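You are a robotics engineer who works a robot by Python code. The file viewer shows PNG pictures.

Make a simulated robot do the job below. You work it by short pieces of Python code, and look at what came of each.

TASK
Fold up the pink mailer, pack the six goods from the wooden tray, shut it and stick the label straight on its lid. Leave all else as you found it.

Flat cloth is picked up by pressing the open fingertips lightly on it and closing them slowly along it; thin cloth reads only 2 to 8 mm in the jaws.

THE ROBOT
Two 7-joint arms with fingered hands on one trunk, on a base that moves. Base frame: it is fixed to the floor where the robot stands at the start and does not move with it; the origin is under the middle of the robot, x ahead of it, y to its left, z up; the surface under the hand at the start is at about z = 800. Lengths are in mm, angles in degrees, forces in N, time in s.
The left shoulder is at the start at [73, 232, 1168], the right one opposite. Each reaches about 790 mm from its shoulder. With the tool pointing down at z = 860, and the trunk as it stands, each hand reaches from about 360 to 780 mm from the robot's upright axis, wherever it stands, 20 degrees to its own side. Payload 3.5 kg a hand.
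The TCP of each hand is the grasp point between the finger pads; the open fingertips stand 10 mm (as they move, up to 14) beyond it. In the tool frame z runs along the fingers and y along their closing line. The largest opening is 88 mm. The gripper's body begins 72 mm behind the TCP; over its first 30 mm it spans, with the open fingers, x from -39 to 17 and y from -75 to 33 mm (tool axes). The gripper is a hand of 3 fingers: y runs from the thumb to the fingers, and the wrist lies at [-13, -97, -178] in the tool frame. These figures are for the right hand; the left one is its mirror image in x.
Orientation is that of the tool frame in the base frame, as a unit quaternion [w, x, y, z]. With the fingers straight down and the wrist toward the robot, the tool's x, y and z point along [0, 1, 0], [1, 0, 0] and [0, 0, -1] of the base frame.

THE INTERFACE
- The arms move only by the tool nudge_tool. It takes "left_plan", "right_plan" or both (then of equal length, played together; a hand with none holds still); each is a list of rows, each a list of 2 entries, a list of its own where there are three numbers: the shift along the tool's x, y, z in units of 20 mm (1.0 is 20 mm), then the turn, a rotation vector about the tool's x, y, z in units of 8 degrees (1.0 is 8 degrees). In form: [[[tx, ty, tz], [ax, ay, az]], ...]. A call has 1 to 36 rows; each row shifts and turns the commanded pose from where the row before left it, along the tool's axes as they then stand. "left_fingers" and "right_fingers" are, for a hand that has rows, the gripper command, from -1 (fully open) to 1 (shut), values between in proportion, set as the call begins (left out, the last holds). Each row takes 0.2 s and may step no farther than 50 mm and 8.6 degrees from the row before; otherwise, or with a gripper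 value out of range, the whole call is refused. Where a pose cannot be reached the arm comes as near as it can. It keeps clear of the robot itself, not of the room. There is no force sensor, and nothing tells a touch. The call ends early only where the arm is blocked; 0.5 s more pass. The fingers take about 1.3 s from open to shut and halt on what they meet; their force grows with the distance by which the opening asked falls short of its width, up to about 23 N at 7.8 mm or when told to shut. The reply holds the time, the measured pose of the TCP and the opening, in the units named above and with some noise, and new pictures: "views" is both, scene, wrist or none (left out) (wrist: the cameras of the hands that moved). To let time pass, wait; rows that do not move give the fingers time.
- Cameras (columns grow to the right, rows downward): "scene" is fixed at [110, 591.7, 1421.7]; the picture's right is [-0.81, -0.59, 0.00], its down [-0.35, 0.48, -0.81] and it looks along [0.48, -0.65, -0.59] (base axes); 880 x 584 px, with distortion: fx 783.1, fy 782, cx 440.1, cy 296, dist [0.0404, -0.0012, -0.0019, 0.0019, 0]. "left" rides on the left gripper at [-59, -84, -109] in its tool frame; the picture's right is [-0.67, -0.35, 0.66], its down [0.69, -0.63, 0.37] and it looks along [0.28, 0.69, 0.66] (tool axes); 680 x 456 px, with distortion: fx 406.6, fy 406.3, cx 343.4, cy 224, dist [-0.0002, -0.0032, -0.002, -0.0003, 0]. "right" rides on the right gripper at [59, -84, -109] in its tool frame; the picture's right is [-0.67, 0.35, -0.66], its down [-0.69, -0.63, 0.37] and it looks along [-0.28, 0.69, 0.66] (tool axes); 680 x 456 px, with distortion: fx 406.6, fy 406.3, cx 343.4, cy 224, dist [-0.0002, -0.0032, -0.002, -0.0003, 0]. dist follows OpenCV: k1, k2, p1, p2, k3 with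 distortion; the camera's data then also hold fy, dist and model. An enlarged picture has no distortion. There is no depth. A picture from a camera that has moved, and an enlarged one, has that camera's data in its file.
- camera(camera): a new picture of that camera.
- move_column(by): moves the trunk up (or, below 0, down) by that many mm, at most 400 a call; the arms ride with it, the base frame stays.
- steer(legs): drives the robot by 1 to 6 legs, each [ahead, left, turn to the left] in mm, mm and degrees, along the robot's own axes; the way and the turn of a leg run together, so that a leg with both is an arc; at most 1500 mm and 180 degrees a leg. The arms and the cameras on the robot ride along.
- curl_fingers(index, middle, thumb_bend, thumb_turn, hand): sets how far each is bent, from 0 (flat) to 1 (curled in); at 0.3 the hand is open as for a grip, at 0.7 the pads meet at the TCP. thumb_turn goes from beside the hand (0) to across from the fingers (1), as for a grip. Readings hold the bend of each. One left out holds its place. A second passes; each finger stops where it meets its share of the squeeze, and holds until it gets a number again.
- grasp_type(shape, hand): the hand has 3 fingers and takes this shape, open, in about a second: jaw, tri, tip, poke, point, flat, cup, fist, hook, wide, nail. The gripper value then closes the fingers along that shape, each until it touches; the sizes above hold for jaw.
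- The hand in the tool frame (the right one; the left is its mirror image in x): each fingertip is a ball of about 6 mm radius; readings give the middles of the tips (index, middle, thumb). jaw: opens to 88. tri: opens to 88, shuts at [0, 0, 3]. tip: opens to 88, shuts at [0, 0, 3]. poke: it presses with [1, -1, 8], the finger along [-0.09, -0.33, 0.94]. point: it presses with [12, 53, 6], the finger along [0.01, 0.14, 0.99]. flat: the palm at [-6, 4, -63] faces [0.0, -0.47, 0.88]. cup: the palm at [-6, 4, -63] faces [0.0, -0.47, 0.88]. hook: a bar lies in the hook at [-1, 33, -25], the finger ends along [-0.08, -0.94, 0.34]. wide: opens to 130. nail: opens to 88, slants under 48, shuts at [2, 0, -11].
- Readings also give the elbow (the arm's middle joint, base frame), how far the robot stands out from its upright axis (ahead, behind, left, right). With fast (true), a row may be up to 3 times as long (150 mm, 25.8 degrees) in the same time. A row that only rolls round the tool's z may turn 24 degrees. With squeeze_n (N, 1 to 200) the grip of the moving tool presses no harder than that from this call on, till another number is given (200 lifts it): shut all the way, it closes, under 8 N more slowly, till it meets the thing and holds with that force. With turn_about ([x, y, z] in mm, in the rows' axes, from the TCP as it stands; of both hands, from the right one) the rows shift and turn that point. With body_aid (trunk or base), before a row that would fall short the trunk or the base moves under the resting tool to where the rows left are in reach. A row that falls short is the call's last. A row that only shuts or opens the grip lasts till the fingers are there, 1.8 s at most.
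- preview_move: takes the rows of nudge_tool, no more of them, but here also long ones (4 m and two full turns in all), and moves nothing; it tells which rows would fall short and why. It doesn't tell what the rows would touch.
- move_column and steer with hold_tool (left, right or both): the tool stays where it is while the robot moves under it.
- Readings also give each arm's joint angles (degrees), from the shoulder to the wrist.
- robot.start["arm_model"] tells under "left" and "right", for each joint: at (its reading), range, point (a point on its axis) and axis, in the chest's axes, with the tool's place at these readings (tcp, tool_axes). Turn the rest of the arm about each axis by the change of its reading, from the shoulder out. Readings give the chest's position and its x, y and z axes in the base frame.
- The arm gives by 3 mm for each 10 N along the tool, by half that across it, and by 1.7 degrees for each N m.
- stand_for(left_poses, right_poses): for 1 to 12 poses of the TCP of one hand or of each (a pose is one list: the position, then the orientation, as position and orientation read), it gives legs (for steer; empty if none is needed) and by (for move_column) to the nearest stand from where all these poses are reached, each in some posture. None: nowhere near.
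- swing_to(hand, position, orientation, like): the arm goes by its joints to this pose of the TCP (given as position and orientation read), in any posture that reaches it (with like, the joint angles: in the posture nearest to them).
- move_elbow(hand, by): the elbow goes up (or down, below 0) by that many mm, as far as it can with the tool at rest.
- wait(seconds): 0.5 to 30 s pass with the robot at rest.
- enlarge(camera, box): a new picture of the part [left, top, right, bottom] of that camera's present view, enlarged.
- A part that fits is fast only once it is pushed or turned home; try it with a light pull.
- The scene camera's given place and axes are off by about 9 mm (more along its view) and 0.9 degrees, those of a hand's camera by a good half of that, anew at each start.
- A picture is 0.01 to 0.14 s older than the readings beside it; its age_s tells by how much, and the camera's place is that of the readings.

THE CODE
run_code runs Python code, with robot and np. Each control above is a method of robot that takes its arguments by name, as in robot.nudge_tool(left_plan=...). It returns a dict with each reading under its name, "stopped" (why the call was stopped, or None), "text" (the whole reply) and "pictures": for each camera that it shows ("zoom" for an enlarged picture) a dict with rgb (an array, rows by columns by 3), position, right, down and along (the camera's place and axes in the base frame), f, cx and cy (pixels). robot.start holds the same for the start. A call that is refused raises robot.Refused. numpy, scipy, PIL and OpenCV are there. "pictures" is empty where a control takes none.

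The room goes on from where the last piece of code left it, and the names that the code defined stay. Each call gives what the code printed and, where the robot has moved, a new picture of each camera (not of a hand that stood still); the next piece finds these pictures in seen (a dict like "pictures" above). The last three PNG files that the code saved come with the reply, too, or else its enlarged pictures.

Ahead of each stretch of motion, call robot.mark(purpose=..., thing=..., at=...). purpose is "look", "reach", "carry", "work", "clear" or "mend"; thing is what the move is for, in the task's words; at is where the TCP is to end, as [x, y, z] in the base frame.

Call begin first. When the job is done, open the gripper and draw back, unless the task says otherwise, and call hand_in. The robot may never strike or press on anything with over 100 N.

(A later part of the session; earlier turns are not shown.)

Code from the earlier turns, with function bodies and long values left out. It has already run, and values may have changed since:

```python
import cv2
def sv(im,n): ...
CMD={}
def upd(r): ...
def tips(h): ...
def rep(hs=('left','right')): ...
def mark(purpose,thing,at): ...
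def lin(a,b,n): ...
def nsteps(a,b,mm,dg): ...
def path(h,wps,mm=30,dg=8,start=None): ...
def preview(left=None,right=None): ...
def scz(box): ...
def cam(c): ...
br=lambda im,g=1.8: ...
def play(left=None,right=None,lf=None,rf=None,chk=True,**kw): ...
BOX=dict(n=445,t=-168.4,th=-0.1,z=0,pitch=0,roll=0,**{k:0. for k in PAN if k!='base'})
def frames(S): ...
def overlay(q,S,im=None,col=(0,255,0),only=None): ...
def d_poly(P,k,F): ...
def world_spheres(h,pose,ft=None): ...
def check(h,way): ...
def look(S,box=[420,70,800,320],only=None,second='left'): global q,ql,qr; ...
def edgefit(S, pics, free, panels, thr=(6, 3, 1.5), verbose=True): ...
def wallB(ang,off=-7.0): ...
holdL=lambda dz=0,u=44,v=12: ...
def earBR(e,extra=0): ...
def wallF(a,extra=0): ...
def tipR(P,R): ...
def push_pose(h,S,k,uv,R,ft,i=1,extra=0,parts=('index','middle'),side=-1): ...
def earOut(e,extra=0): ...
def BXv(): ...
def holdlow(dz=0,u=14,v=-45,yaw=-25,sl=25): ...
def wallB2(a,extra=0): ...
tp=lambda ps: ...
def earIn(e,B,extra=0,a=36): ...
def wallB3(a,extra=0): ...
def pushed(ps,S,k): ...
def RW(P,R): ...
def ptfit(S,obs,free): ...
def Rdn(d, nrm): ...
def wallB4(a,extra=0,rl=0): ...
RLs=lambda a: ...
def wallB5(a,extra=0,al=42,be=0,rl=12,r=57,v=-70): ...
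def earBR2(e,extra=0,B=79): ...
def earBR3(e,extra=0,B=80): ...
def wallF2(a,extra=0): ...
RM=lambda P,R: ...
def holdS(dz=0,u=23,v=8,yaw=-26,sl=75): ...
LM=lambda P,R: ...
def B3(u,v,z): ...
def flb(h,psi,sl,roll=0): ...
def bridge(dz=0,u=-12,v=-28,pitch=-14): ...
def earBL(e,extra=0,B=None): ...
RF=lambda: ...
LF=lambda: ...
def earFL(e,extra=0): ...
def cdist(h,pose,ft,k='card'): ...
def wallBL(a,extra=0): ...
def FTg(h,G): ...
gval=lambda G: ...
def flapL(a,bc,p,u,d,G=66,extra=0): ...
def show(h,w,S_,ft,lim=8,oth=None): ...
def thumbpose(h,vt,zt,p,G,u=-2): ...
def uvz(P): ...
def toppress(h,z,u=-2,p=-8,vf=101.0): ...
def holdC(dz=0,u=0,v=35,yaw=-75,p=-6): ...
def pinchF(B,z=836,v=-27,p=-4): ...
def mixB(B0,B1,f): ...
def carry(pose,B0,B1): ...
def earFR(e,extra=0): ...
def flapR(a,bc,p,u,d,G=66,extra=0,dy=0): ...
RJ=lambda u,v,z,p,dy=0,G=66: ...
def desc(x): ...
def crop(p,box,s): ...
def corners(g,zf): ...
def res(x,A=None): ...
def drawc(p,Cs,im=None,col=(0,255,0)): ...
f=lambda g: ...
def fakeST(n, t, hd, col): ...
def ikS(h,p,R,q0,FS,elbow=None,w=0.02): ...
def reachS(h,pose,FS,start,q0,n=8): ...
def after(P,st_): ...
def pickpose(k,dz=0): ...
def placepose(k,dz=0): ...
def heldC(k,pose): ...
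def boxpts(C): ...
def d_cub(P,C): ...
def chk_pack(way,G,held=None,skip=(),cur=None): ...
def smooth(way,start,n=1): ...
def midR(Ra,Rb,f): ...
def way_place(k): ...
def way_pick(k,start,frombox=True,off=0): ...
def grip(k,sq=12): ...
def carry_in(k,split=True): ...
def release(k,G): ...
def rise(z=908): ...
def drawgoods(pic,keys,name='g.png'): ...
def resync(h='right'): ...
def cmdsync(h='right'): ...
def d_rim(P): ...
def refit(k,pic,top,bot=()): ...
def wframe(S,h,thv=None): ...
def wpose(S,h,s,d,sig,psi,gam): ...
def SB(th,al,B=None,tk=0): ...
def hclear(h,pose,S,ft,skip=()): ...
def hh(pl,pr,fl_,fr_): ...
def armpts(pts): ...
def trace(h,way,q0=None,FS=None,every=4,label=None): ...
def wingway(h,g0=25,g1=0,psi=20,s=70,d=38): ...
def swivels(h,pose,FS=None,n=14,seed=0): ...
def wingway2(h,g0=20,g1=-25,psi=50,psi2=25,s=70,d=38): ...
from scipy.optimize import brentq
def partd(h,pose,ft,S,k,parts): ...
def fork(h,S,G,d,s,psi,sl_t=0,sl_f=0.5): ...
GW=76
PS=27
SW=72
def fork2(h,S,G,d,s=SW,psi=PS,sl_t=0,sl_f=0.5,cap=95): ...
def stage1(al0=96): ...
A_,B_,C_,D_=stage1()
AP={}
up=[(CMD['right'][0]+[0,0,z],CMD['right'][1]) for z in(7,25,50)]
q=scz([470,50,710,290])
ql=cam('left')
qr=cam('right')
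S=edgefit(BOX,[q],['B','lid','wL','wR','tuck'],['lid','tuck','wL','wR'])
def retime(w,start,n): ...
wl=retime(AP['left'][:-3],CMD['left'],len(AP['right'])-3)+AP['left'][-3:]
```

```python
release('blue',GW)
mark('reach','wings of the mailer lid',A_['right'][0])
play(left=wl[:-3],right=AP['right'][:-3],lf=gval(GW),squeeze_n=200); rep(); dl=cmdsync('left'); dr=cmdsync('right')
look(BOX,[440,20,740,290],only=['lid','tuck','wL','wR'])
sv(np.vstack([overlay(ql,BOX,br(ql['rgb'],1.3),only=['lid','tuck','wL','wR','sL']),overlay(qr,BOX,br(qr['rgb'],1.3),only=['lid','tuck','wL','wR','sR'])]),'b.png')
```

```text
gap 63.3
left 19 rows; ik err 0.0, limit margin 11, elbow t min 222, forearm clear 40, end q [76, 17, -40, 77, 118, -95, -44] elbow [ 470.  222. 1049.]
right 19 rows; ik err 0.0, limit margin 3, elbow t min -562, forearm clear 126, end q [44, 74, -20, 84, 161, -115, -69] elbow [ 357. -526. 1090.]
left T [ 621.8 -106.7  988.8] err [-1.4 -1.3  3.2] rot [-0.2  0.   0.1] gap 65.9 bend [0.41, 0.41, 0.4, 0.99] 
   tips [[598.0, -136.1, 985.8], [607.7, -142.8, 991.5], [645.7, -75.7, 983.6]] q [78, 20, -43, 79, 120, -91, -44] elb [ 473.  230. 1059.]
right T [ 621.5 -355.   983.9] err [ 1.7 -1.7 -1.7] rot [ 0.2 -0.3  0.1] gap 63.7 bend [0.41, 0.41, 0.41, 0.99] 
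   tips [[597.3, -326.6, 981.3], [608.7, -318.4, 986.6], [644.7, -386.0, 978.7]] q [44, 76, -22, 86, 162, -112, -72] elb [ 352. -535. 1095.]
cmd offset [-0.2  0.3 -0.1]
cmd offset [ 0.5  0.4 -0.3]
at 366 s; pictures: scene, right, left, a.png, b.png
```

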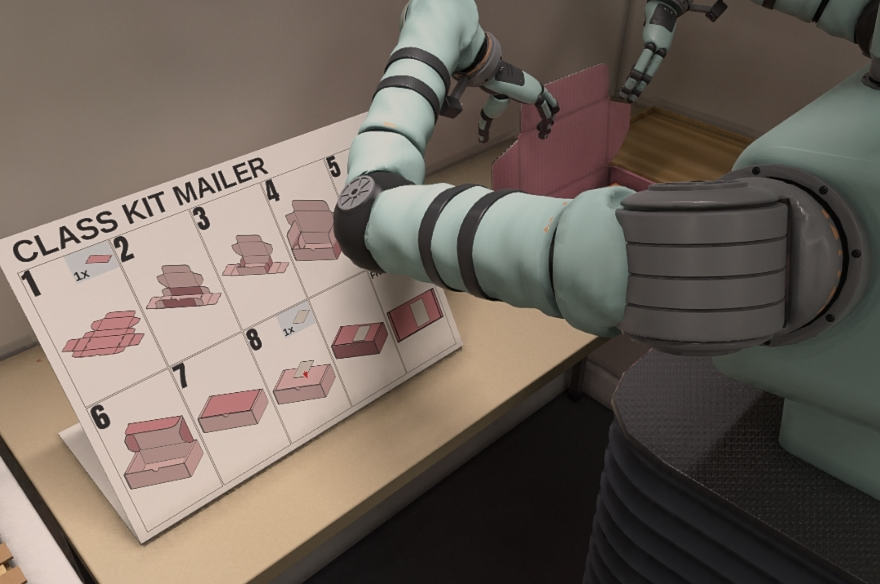

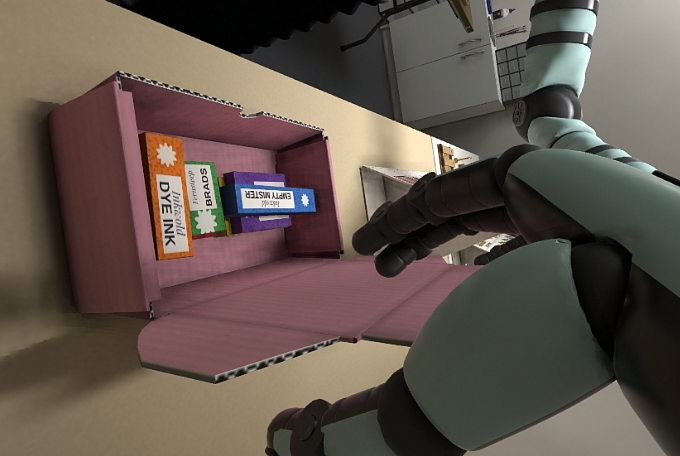

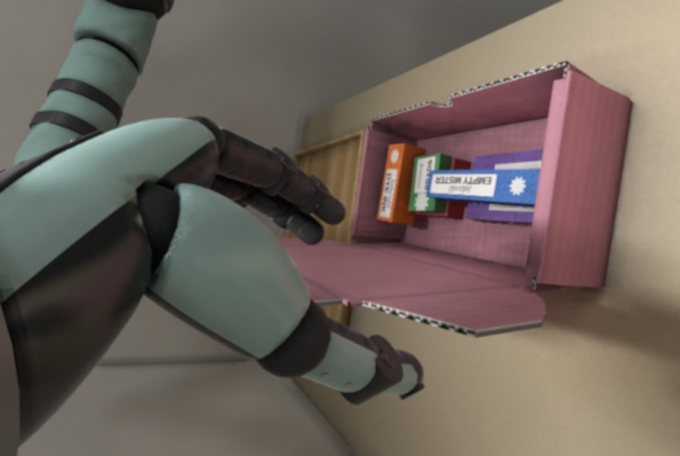

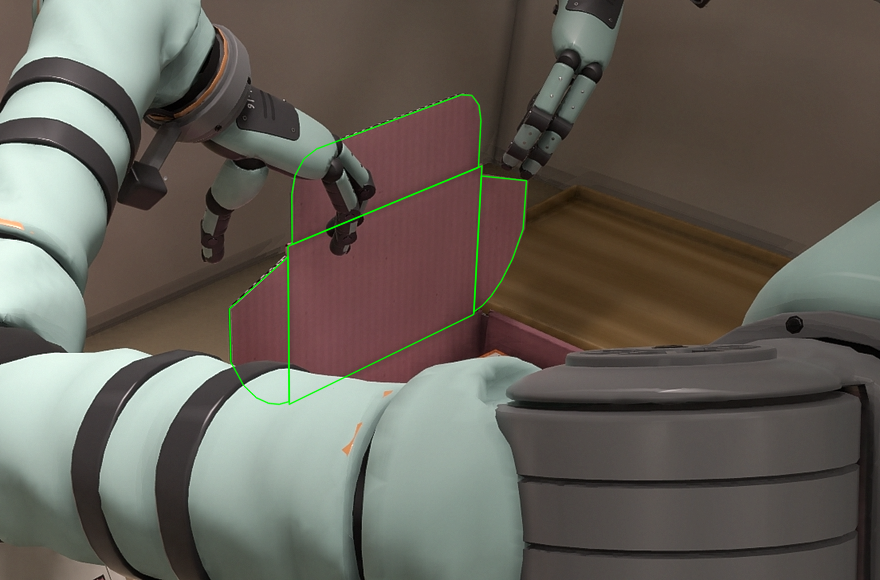

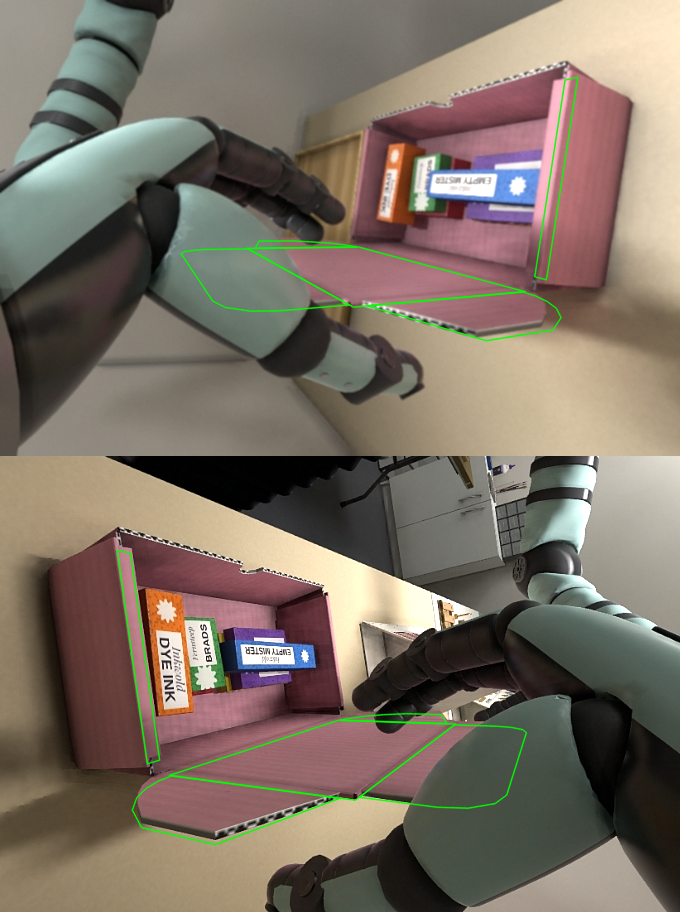

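```python
ql=cam('left'); qr=cam('right')
S=edgefit(BOX,[q,ql,qr],['n','t','th','B','lid','wL','wR'],['lid','tuck','wL','wR','oL','oR','F'],thr=(8,4,2))
def big(p,S,only,box=None,k=2):
    im=overlay(p,S,br(p['rgb'],1.2),only=only); 
    if box: im=im[box[1]:box[3],box[0]:box[2]]
    return cv2.resize(im,None,fx=k,fy=k,interpolation=cv2.INTER_CUBIC)
on=['lid','wL','wR','sL','sR','oL','oR','F']
sv(big(ql,S,on,[280,40,680,380],3),'a.png'); sv(big(qr,S,on,[20,50,420,400],3),'b.png')
print(ql['position'],qr['position'])
```

```text
{'n': 564.4, 't': -229.8, 'th': -0.5, 'B': 86.0, 'lid': -2.8, 'wL': 1.4, 'wR': 4.0} n 171 med 0.64
[ 603.86817771   20.53872629 1060.02971168] [ 585.74103886 -471.36248761 1048.34139085]
at 366 s; pictures: a.png, b.png
```

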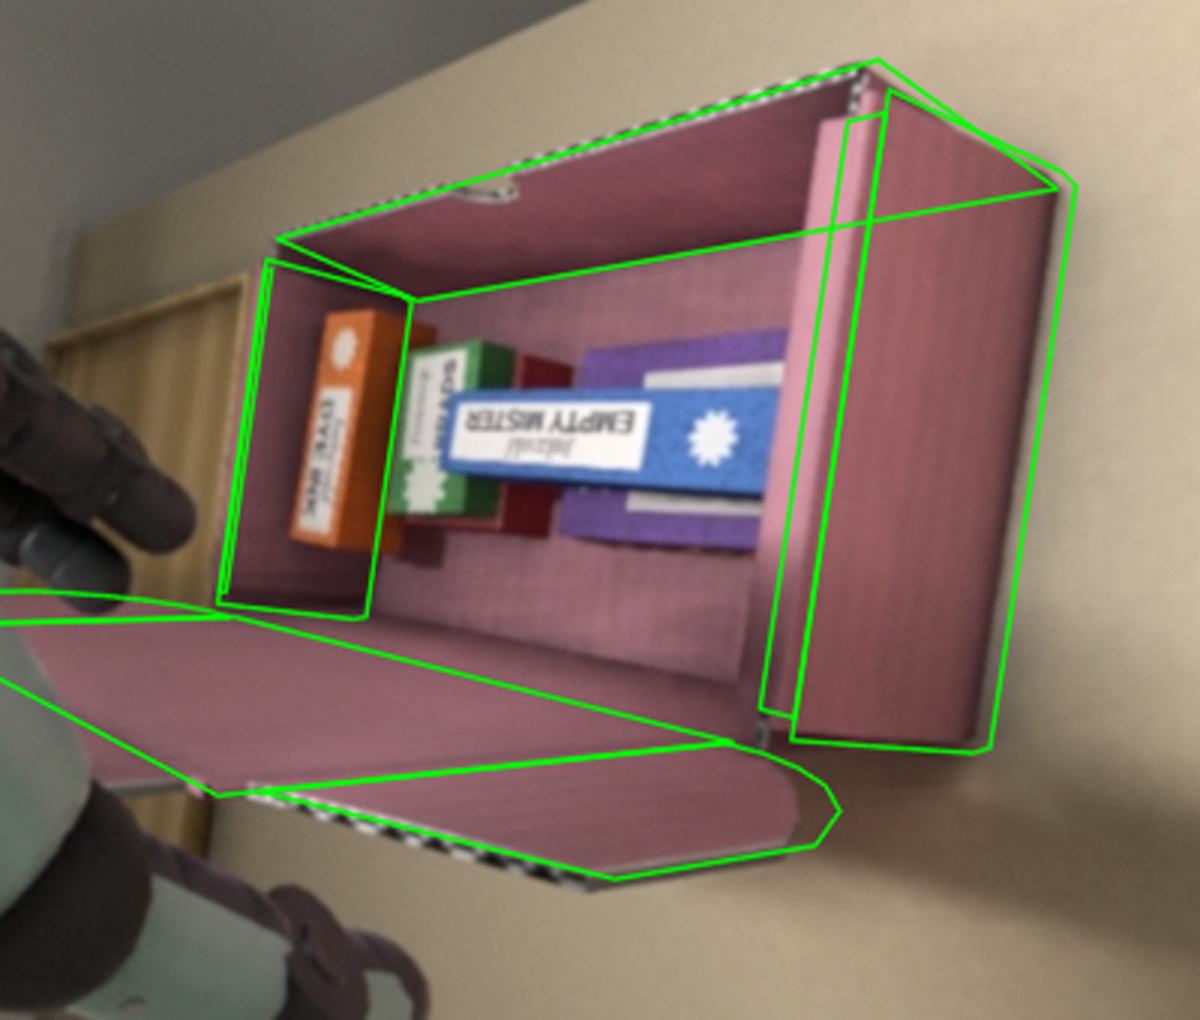

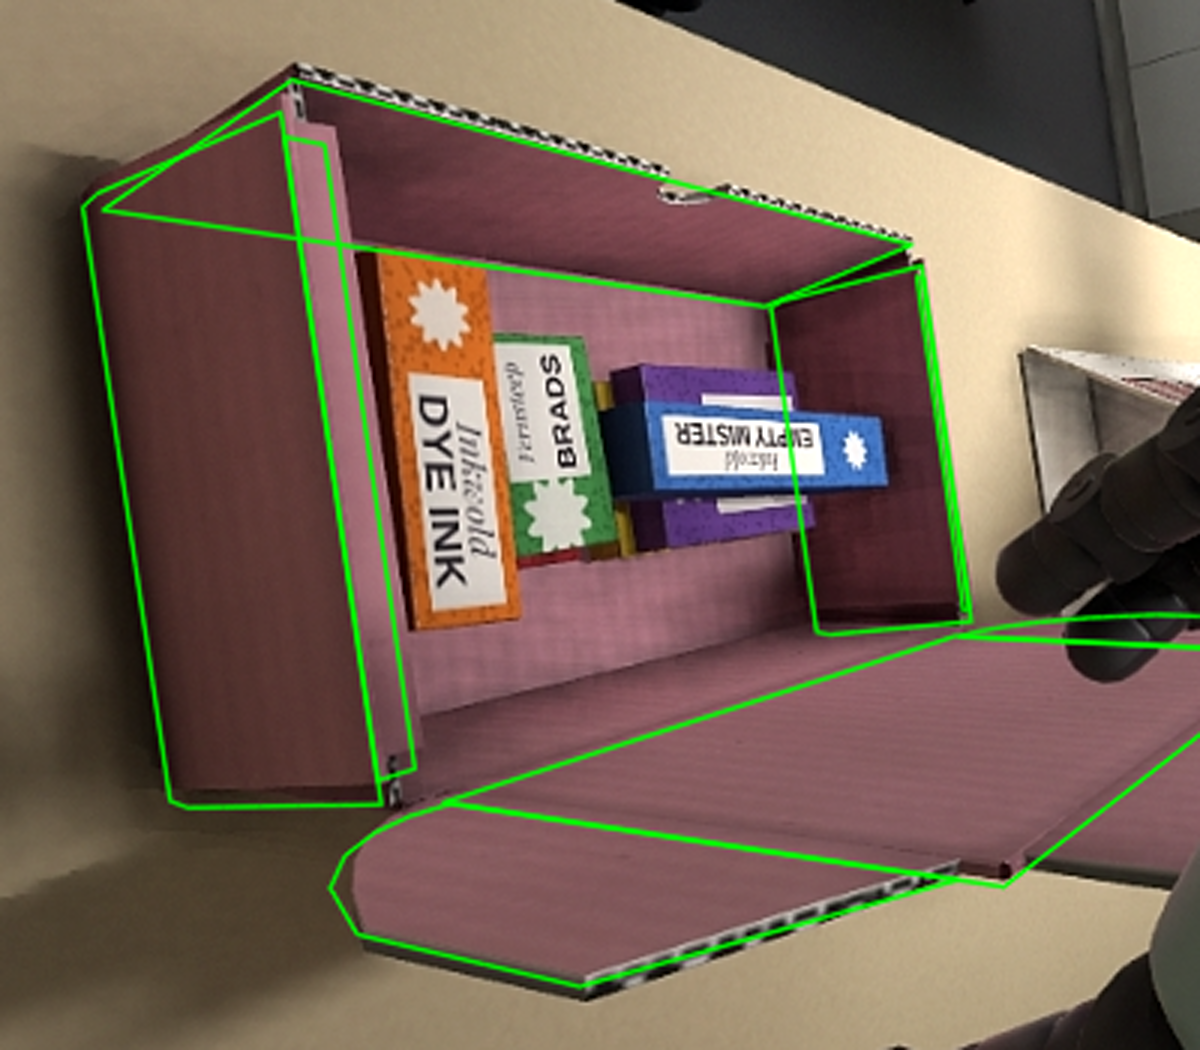

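```python
L=lambda x,y:(280+(x-1)/3,40+(y-1)/3); Rr=lambda x,y:(20+(x-1)/3,50+(y-1)/3)
pl=[(ql,'wL',(202.8,149.1,0),L(588,880)),(ql,'lid',(227.5,96.5,0),L(195,786)),(ql,'F',(-117.7,105,0),L(864,72)),(ql,'base',(-58,109.7,0),L(1058,185)),(ql,'base',(58,109.7,0),L(975,737)),(ql,'F',(-117.7,-105,0),L(277,243))]
pr=[(qr,'wR',(202.8,-149.1,0),Rr(585,987)),(qr,'lid',(227.5,-96.5,0),Rr(1005,868)),(qr,'F',(-117.7,-105,0),Rr(297,70)),(qr,'base',(-58,-109.7,0),Rr(82,200)),(qr,'base',(58,-109.7,0),Rr(172,790)),(qr,'F',(-117.7,105,0),Rr(908,240))]
SL=ptfit(BOX,pl,['n','t','th','lid','z']); SR=ptfit(BOX,pr,['n','t','th','lid','z'])
```

```text
{'n': 563.6, 't': -235.5, 'th': -0.6, 'lid': -0.2, 'z': -2.3} res mm [ 0.4 -0.2  2.7  0.3 -1.5 -0.8  0.2 -0.3 -0.6  1.9 -1.  -1.1]
{'n': 562.1, 't': -227.0, 'th': -0.4, 'lid': 0.3, 'z': -1.9} res mm [ 0.   0.8 -0.9 -0.6  0.1  0.9  0.3 -1.5  0.1  0.6  0.3 -0.3]
at 366 s; pictures: none, as the robot has not moved
```

```python
BOX.update(n=563.0,t=-228.3,th=-0.5)
OFF={'left':np.array([0.3,-3.7,-1.0]),'right':np.array([-0.5,0.3,-1.0])}
def offs(h,w): return [(p+OFF[h],R) for p,R in w]
A_,B_,C_,D_=stage1()
W={h:offs(h,[(A_[h][0]-A_[h][1][:,2]*x,A_[h][1]) for x in(30,11,0)]) for h in A_}
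play(left=W['left'],right=W['right']); rep()
look(BOX,[440,20,740,290],only=['lid','tuck','wL','wR'])
def both(S,only=on,name='b.png'):
    Sl=dict(S); Sl['t']+=OFF['left'][1]
    sv(np.vstack([overlay(ql,Sl,br(ql['rgb'],1.3),only=only),overlay(qr,S,br(qr['rgb'],1.3),only=only)]),name)
both(BOX)
```

```text
left 3 rows; ik err 0.0, limit margin 37, elbow t min 205, forearm clear 19, end q [75, 14, -44, 69, 115, -88, -53] elbow [ 466.  205. 1035.]
right 3 rows; ik err 0.0, limit margin 6, elbow t min -524, forearm clear 187, end q [44, 69, -24, 82, 154, -110, -75] elbow [ 369. -515. 1065.]
left T [ 638.  -123.1  935. ] err [ 1.  -0.3  1.2] rot [-0.1 -0.  -0.1] gap 65.9 bend [0.41, 0.41, 0.4, 0.99] 
   tips [[614.3, -152.6, 932.0], [624.0, -159.2, 937.6], [661.8, -92.0, 929.9]] q [75, 14, -43, 70, 114, -88, -53] elb [ 467.  207. 1036.]
right T [ 635.6 -339.   934. ] err [ 1.3 -0.6  0.2] rot [ 0.3 -0.2 -0.2] gap 63.7 bend [0.41, 0.41, 0.41, 0.99] 
   tips [[611.3, -310.5, 931.5], [622.7, -302.3, 936.8], [658.8, -370.0, 928.7]] q [43, 69, -23, 83, 154, -109, -75] elb [ 365. -516. 1064.]
at 368 s; pictures: scene, right, left, a.png, b.png
```

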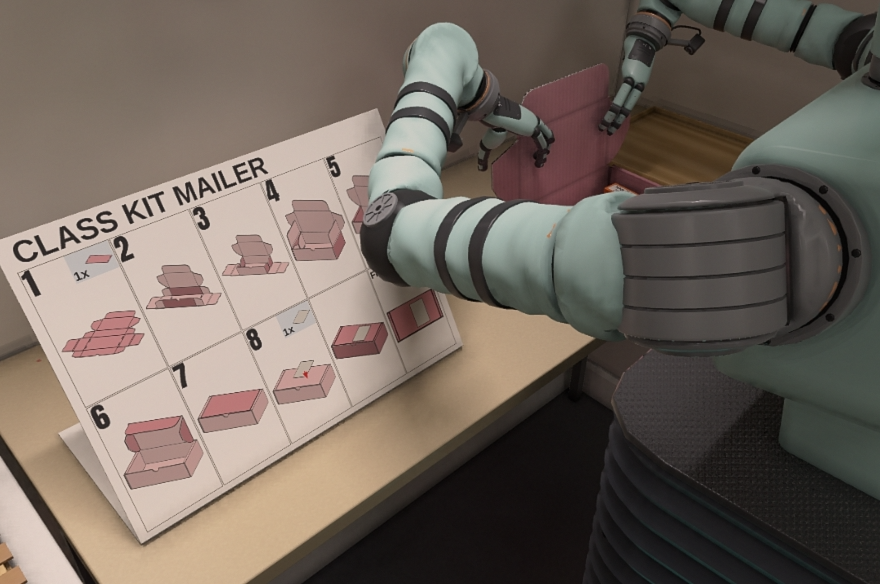

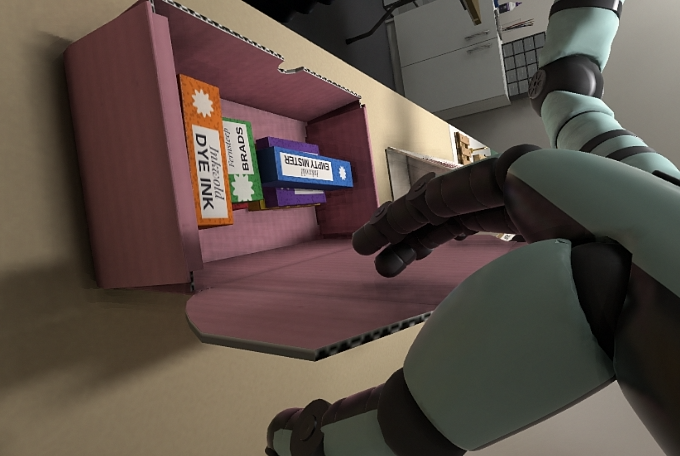

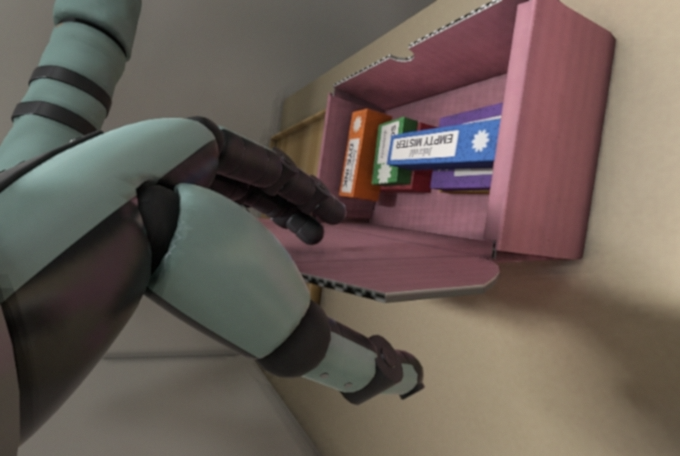

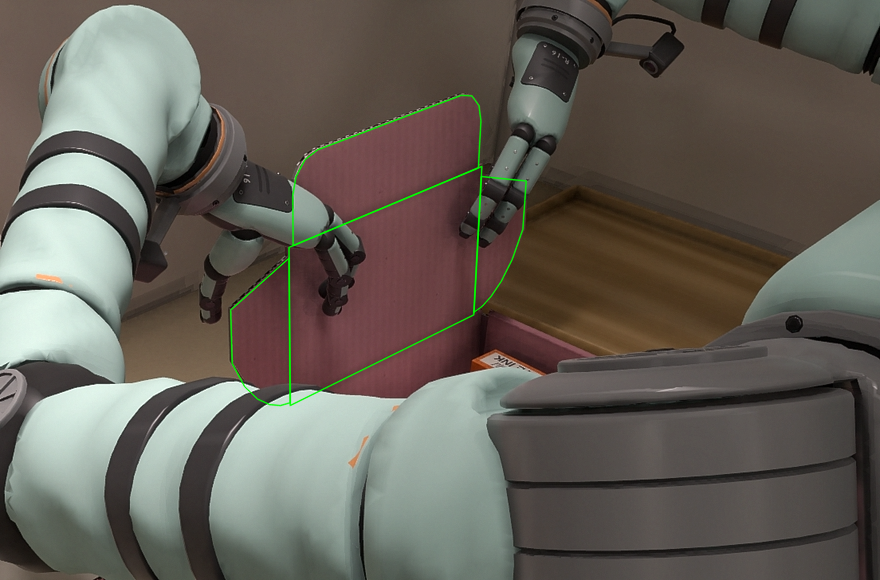

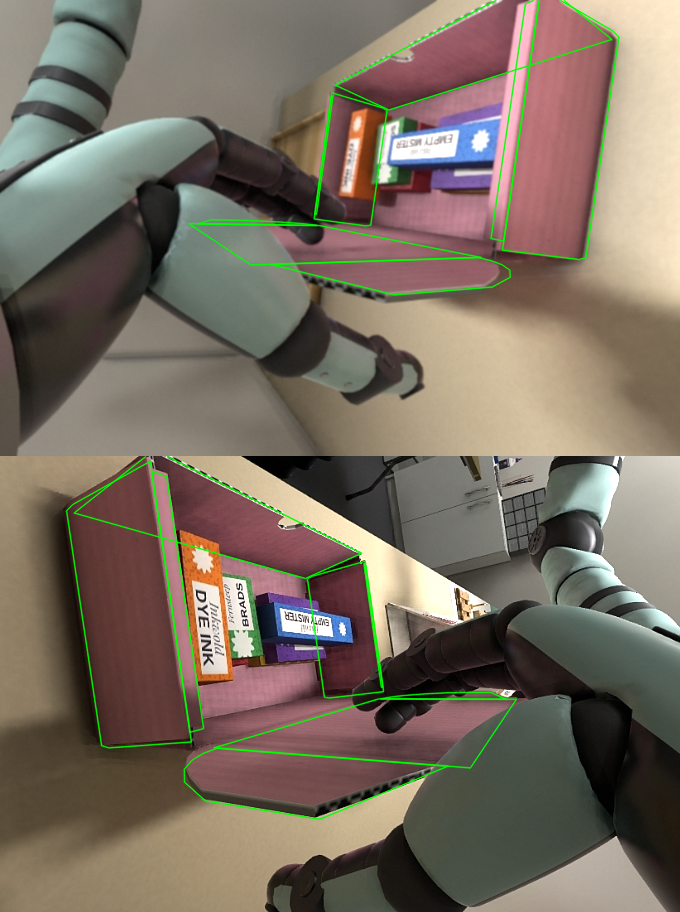

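```python
def dens(h,w,start=None,mm=30,dg=8):
    return path(h,w,mm=mm,dg=dg,start=start)
def sync2(wl,wr,mm=30,dg=8.3):
    a,b=CMD['left'],CMD['right']; L_=[];R_=[]
    for x,y in zip(wl,wr):
        n=max(nsteps(a,x,mm,dg),nsteps(b,y,mm,dg)); L_+=lin(a,x,n); R_+=lin(b,y,n); a,b=x,y
    return L_,R_
wl,wr=sync2(offs('left',B_['left']),offs('right',B_['right']))
print(len(wl),[uvz(w[0]).round(0).tolist() for w in wr])
mark('work','wings of the mailer lid',wr[-1][0])
play(left=wl,right=wr); rep()
S=SB(92,96); look(S,[440,20,740,290],only=['lid','tuck','wL','wR']); both(S)
```

```text
8 [[72.0, -107.0, 934.0], [67.0, -107.0, 934.0], [62.0, -106.0, 935.0], [56.0, -102.0, 935.0], [52.0, -97.0, 936.0], [44.0, -89.0, 937.0], [38.0, -79.0, 937.0], [36.0, -69.0, 938.0]]
left 8 rows; ik err 0.0, limit margin 35, elbow t min 192, forearm clear 28, end q [75, 12, -53, 91, 74, -83, 10] elbow [ 463.  192. 1027.]
right 8 rows; ik err 0.0, limit margin 16, elbow t min -554, forearm clear 189, end q [26, 80, -15, 117, 115, -66, -37] elbow [ 303. -553. 1088.]
left T [ 597.8 -161.5  937.5] err [-2.4  1.4 -0.1] rot [-0.2 -0.2  0.1] gap 67.3 bend [0.41, 0.42, 0.38, 0.99] 
   tips [[598.3, -199.0, 932.0], [610.8, -198.0, 937.8], [594.9, -117.8, 935.7]] q [76, 14, -55, 92, 75, -81, 12] elb [ 468.  198. 1039.]
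right T [ 598.2 -299.3  937.5] err [-0.  -1.5 -0.1] rot [-0.   0.1  0.1] gap 64.9 bend [0.41, 0.4, 0.41, 0.98] 
   tips [[597.2, -262.2, 932.5], [612.2, -262.2, 937.4], [594.0, -338.5, 934.7]] q [27, 82, -17, 118, 115, -63, -38] elb [ 301. -556. 1097.]
at 370 s; pictures: scene, right, left, a.png, b.png
```

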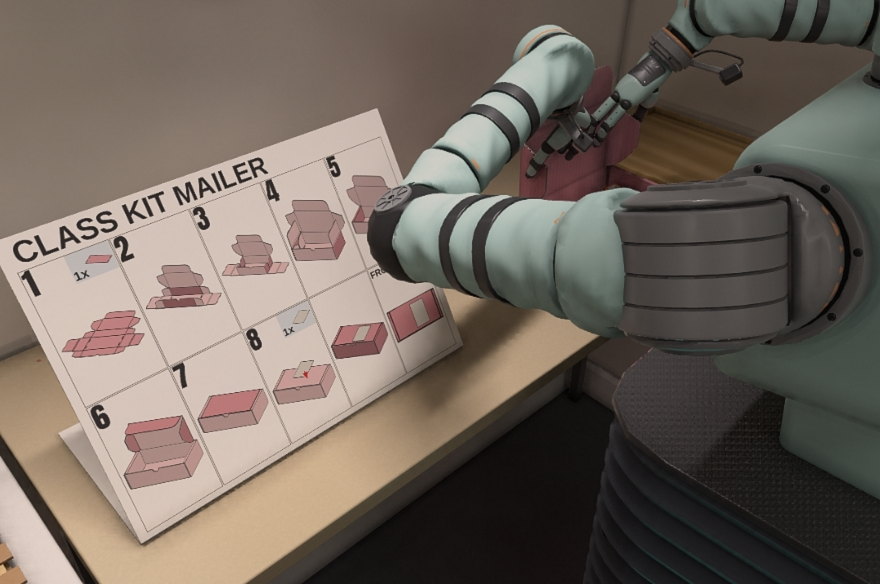

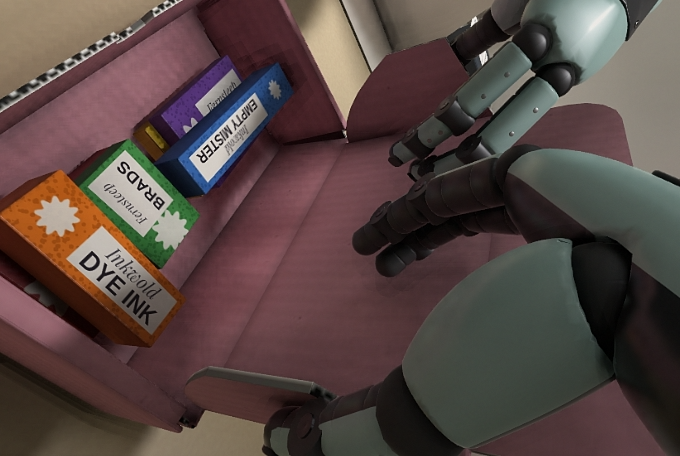

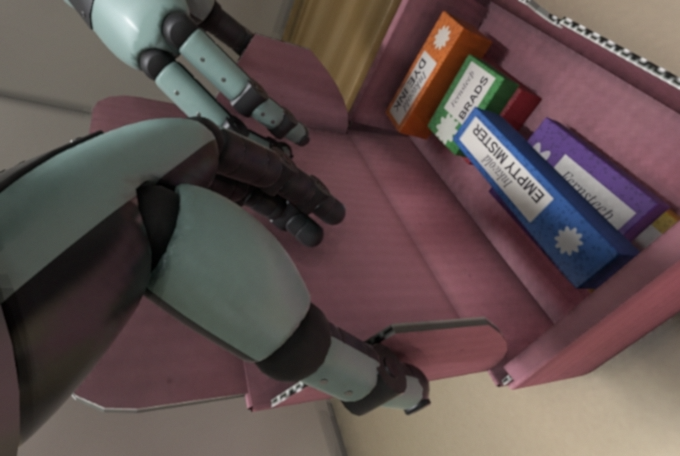

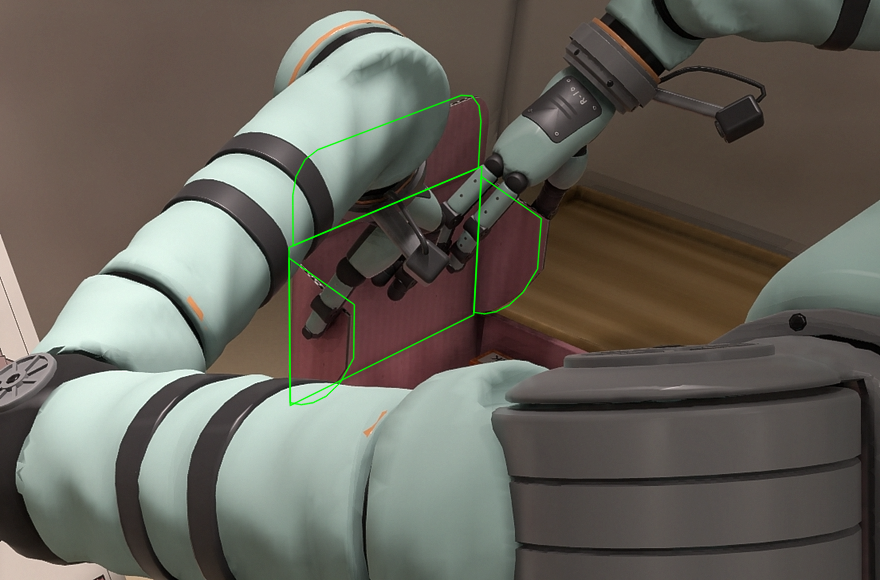

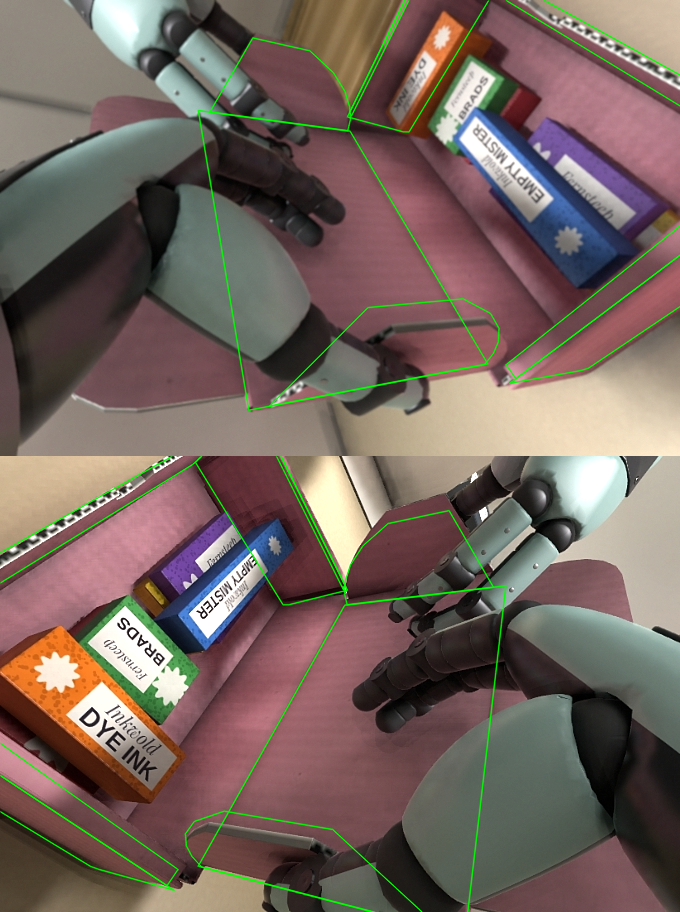

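```python
def shifted(p,h): 
    p=dict(p); p['position']=p['position']-OFF[h]; return p
l_,r_=shifted(ql,'left'),shifted(qr,'right')
obs=[(l_,'wL',(202.8,149.1,0),(390,329)),(l_,'wL',(167,149.1,0),(487,322)),(r_,'wL',(202.8,149.1,0),(447,38)),(r_,'wL',(167,149.1,0),(385,55)),
 (r_,'wR',(202.8,-149.1,0),(313,386)),(r_,'wR',(167,-149.1,0),(208,371)),(l_,'wR',(202.8,-149.1,0),(254,34)),(l_,'wR',(167,-149.1,0),(315,50)),
 (l_,'lid',(118,-96.5,0),(348,131)),(r_,'lid',(118,96.5,0),(346,143)),(l_,'lid',(227.5,96.5,0),(248,406))]
S=ptfit(S,obs,['n','t','th','lid','wL','wR'])
for h in('left','right'):
    T=tips(h)-OFF[h]; k='wL' if h=='left' else 'wR'; R,t_=frames(S)[k]; print(h,'thumb in wing frame',(((T[2]-t_)@R)*[1,1 if h=='left' else -1,1]-[118,96.5,0]).round(1))
both(S)
```

```text
{'n': 562.6, 't': -228.4, 'th': 0.4, 'lid': 1.6, 'wL': 81.1, 'wR': 86.5} res mm [ 1.1  0.4  0.8 -0.7 -1.1  1.4  0.9  0.3  0.5  0.   0.1 -1.1  0.7 -0.1
 -3.  -1.2  1.8  1.6 -2.8  1.7  2.6  0. ]
left thumb in wing frame [ 72.6  38.6 -11.8]
right thumb in wing frame [ 71.5  38.6 -11.7]
at 370 s; pictures: b.png
```

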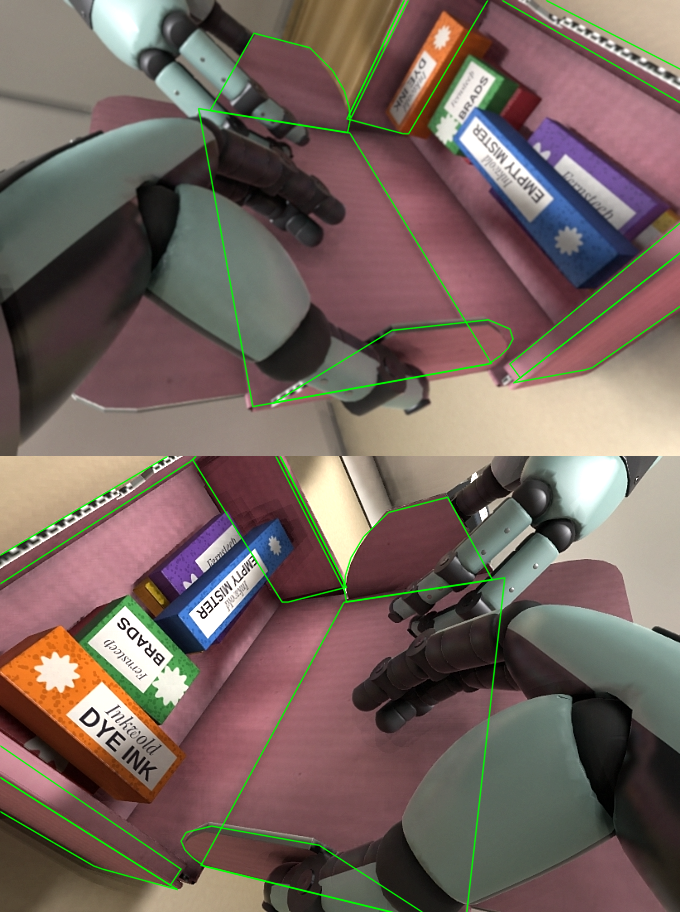

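```python
BOX.update(n=562.8,t=-228.4,th=0.0)
pin={h:offs(h,[wpose(SB(91.5,94.5),h,SW,38,-1,PS,1)])[0] for h in OFF}
W={h:[(CMD[h][0]*(1-f)+pin[h][0]*f,midR(CMD[h][1],pin[h][1],f)) for f in(0.12,0.33,0.56,0.8,1,1)] for h in OFF}
mark('work','wings of the mailer lid',pin['right'][0])
play(left=W['left'],right=W['right'],lf=1,rf=1); rep()
S=SB(91.5,94.5); look(S,[440,20,740,290],only=['lid','tuck','wL','wR']); both(S)
```

```text
left 6 rows; ik err 0.0, limit margin 37, elbow t min 199, forearm clear 88, end q [73, 18, -55, 98, 75, -81, 9] elbow [ 463.  225. 1030.]
right 6 rows; ik err 0.0, limit margin 27, elbow t min -560, forearm clear 231, end q [19, 84, -11, 115, 122, -63, -49] elbow [ 282. -560. 1101.]
left T [ 593.3 -136.1  939.3] err [0.1 0.6 1.2] rot [0.1 0.2 0.2] gap 46.0 bend [0.61, 0.62, 0.37, 0.98] 
   tips [[590.3, -152.1, 935.1], [603.9, -150.2, 940.2], [592.0, -93.1, 937.9]] q [74, 18, -55, 99, 76, -81, 10] elb [ 463.  228. 1032.]
right T [ 593.6 -324.1  936.1] err [ 1.2 -0.6 -2. ] rot [ 0.3  0.2 -0.2] gap 41.4 bend [0.62, 0.61, 0.41, 0.99] 
   tips [[591.3, -309.7, 931.0], [604.2, -309.6, 937.4], [592.4, -363.8, 934.4]] q [19, 84, -11, 116, 122, -63, -49] elb [ 278. -563. 1104.]
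at 373 s; pictures: scene, right, left, a.png, b.png
```

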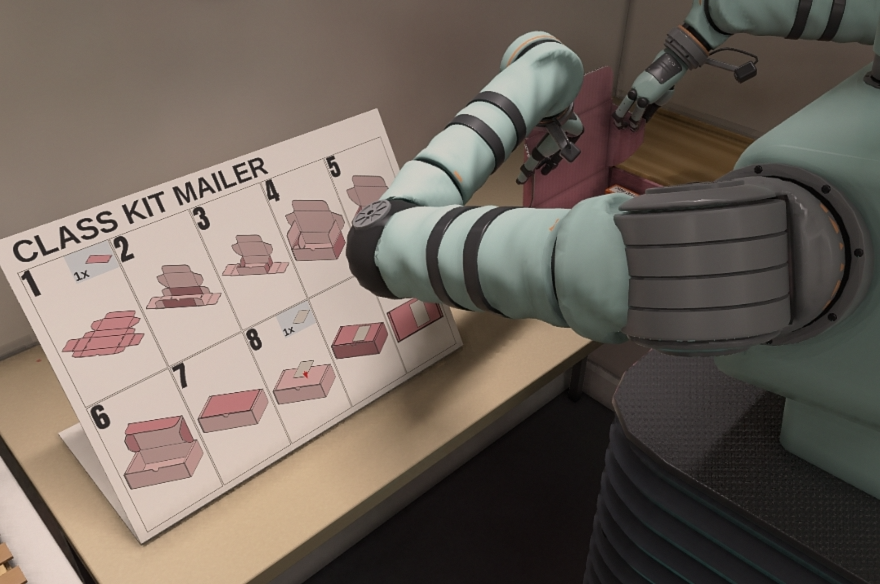

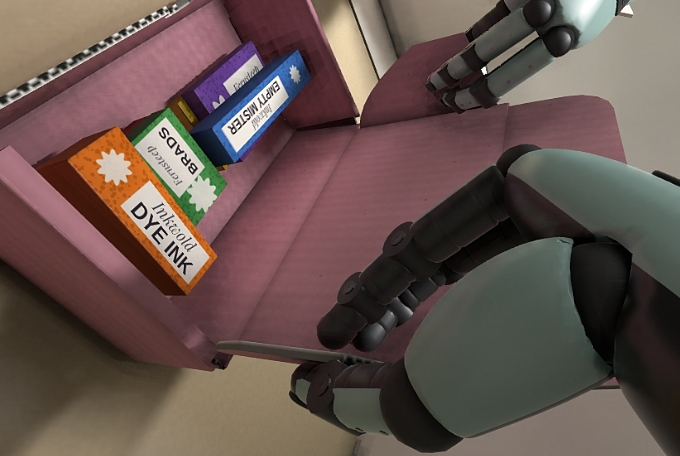

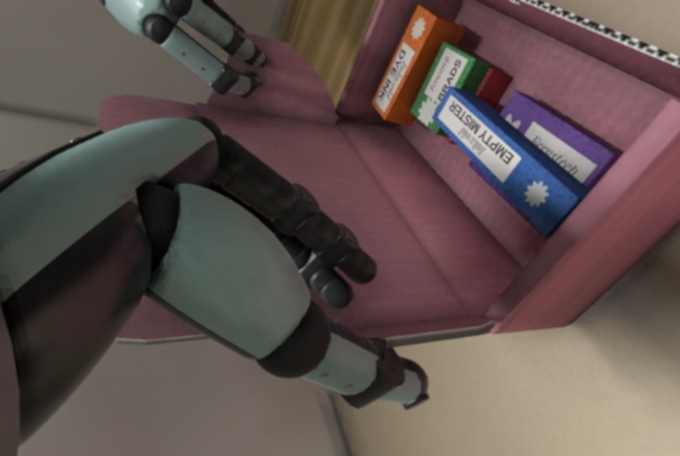

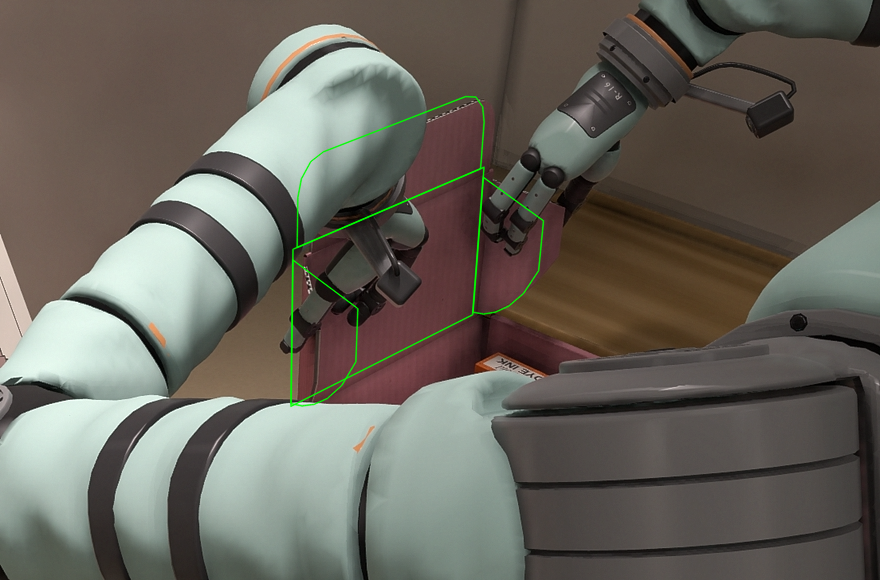

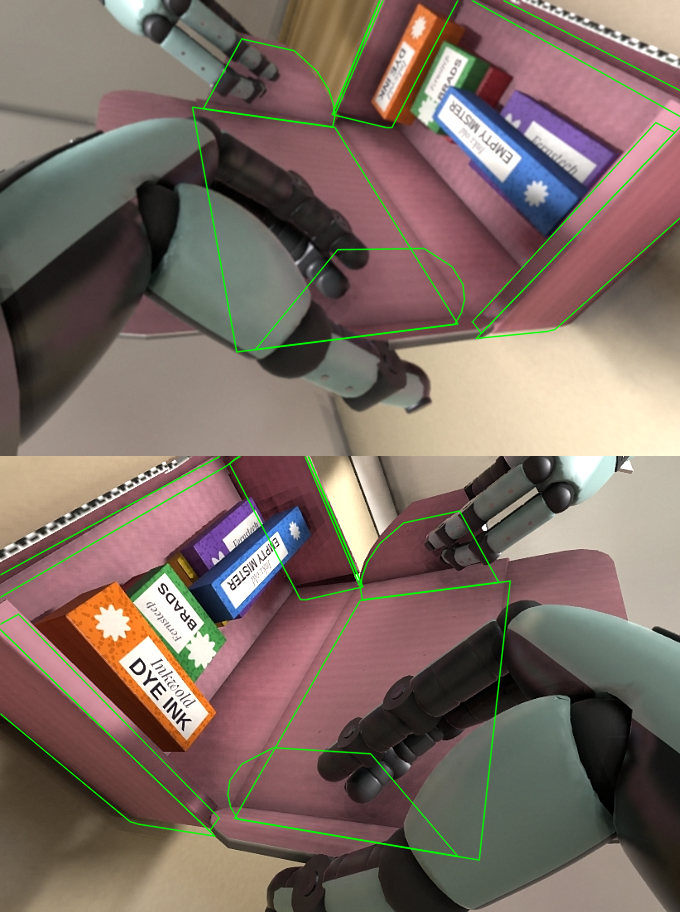

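```python
upd(robot.wait(seconds=0.5)); rep(); print(LF(),RF())
look(S,[440,20,740,290],only=['lid','tuck','wL','wR'])
sv(np.vstack([cv2.resize(br(ql['rgb'],1.3),None,fx=1.5,fy=1.5),cv2.resize(br(qr['rgb'],1.3),None,fx=1.5,fy=1.5)]),'b.png')
```

```text
left T [ 592.8 -136.4  939.7] err [-0.3  0.3  1.6] rot [-0.   0.2  0.1] gap 0.1 bend [0.75, 0.74, 0.6, 1.0] 
   tips [[588.8, -125.5, 940.9], [601.1, -129.5, 941.1], [594.1, -117.4, 938.4]] q [74, 18, -55, 99, 76, -81, 10] elb [ 463.  228. 1032.]
right T [ 593.1 -323.   937.5] err [ 0.8  0.5 -0.6] rot [ 0.2  0.3 -0.1] gap 0.2 bend [0.75, 0.73, 0.6, 1.0] 
   tips [[588.2, -333.1, 937.6], [601.9, -327.7, 939.3], [593.8, -341.0, 936.3]] q [19, 84, -11, 116, 122, -63, -49] elb [ 281. -558. 1107.]
[[ -2.8 -11.1  -2.4]
 [  8.5  -6.5   2. ]
 [  1.5 -18.9   2.1]] [[  4.1 -10.3  -1.8]
 [ -9.   -4.3   1.7]
 [ -0.9 -17.9   1.7]]
at 374 s; pictures: scene, right, left, a.png, b.png
```

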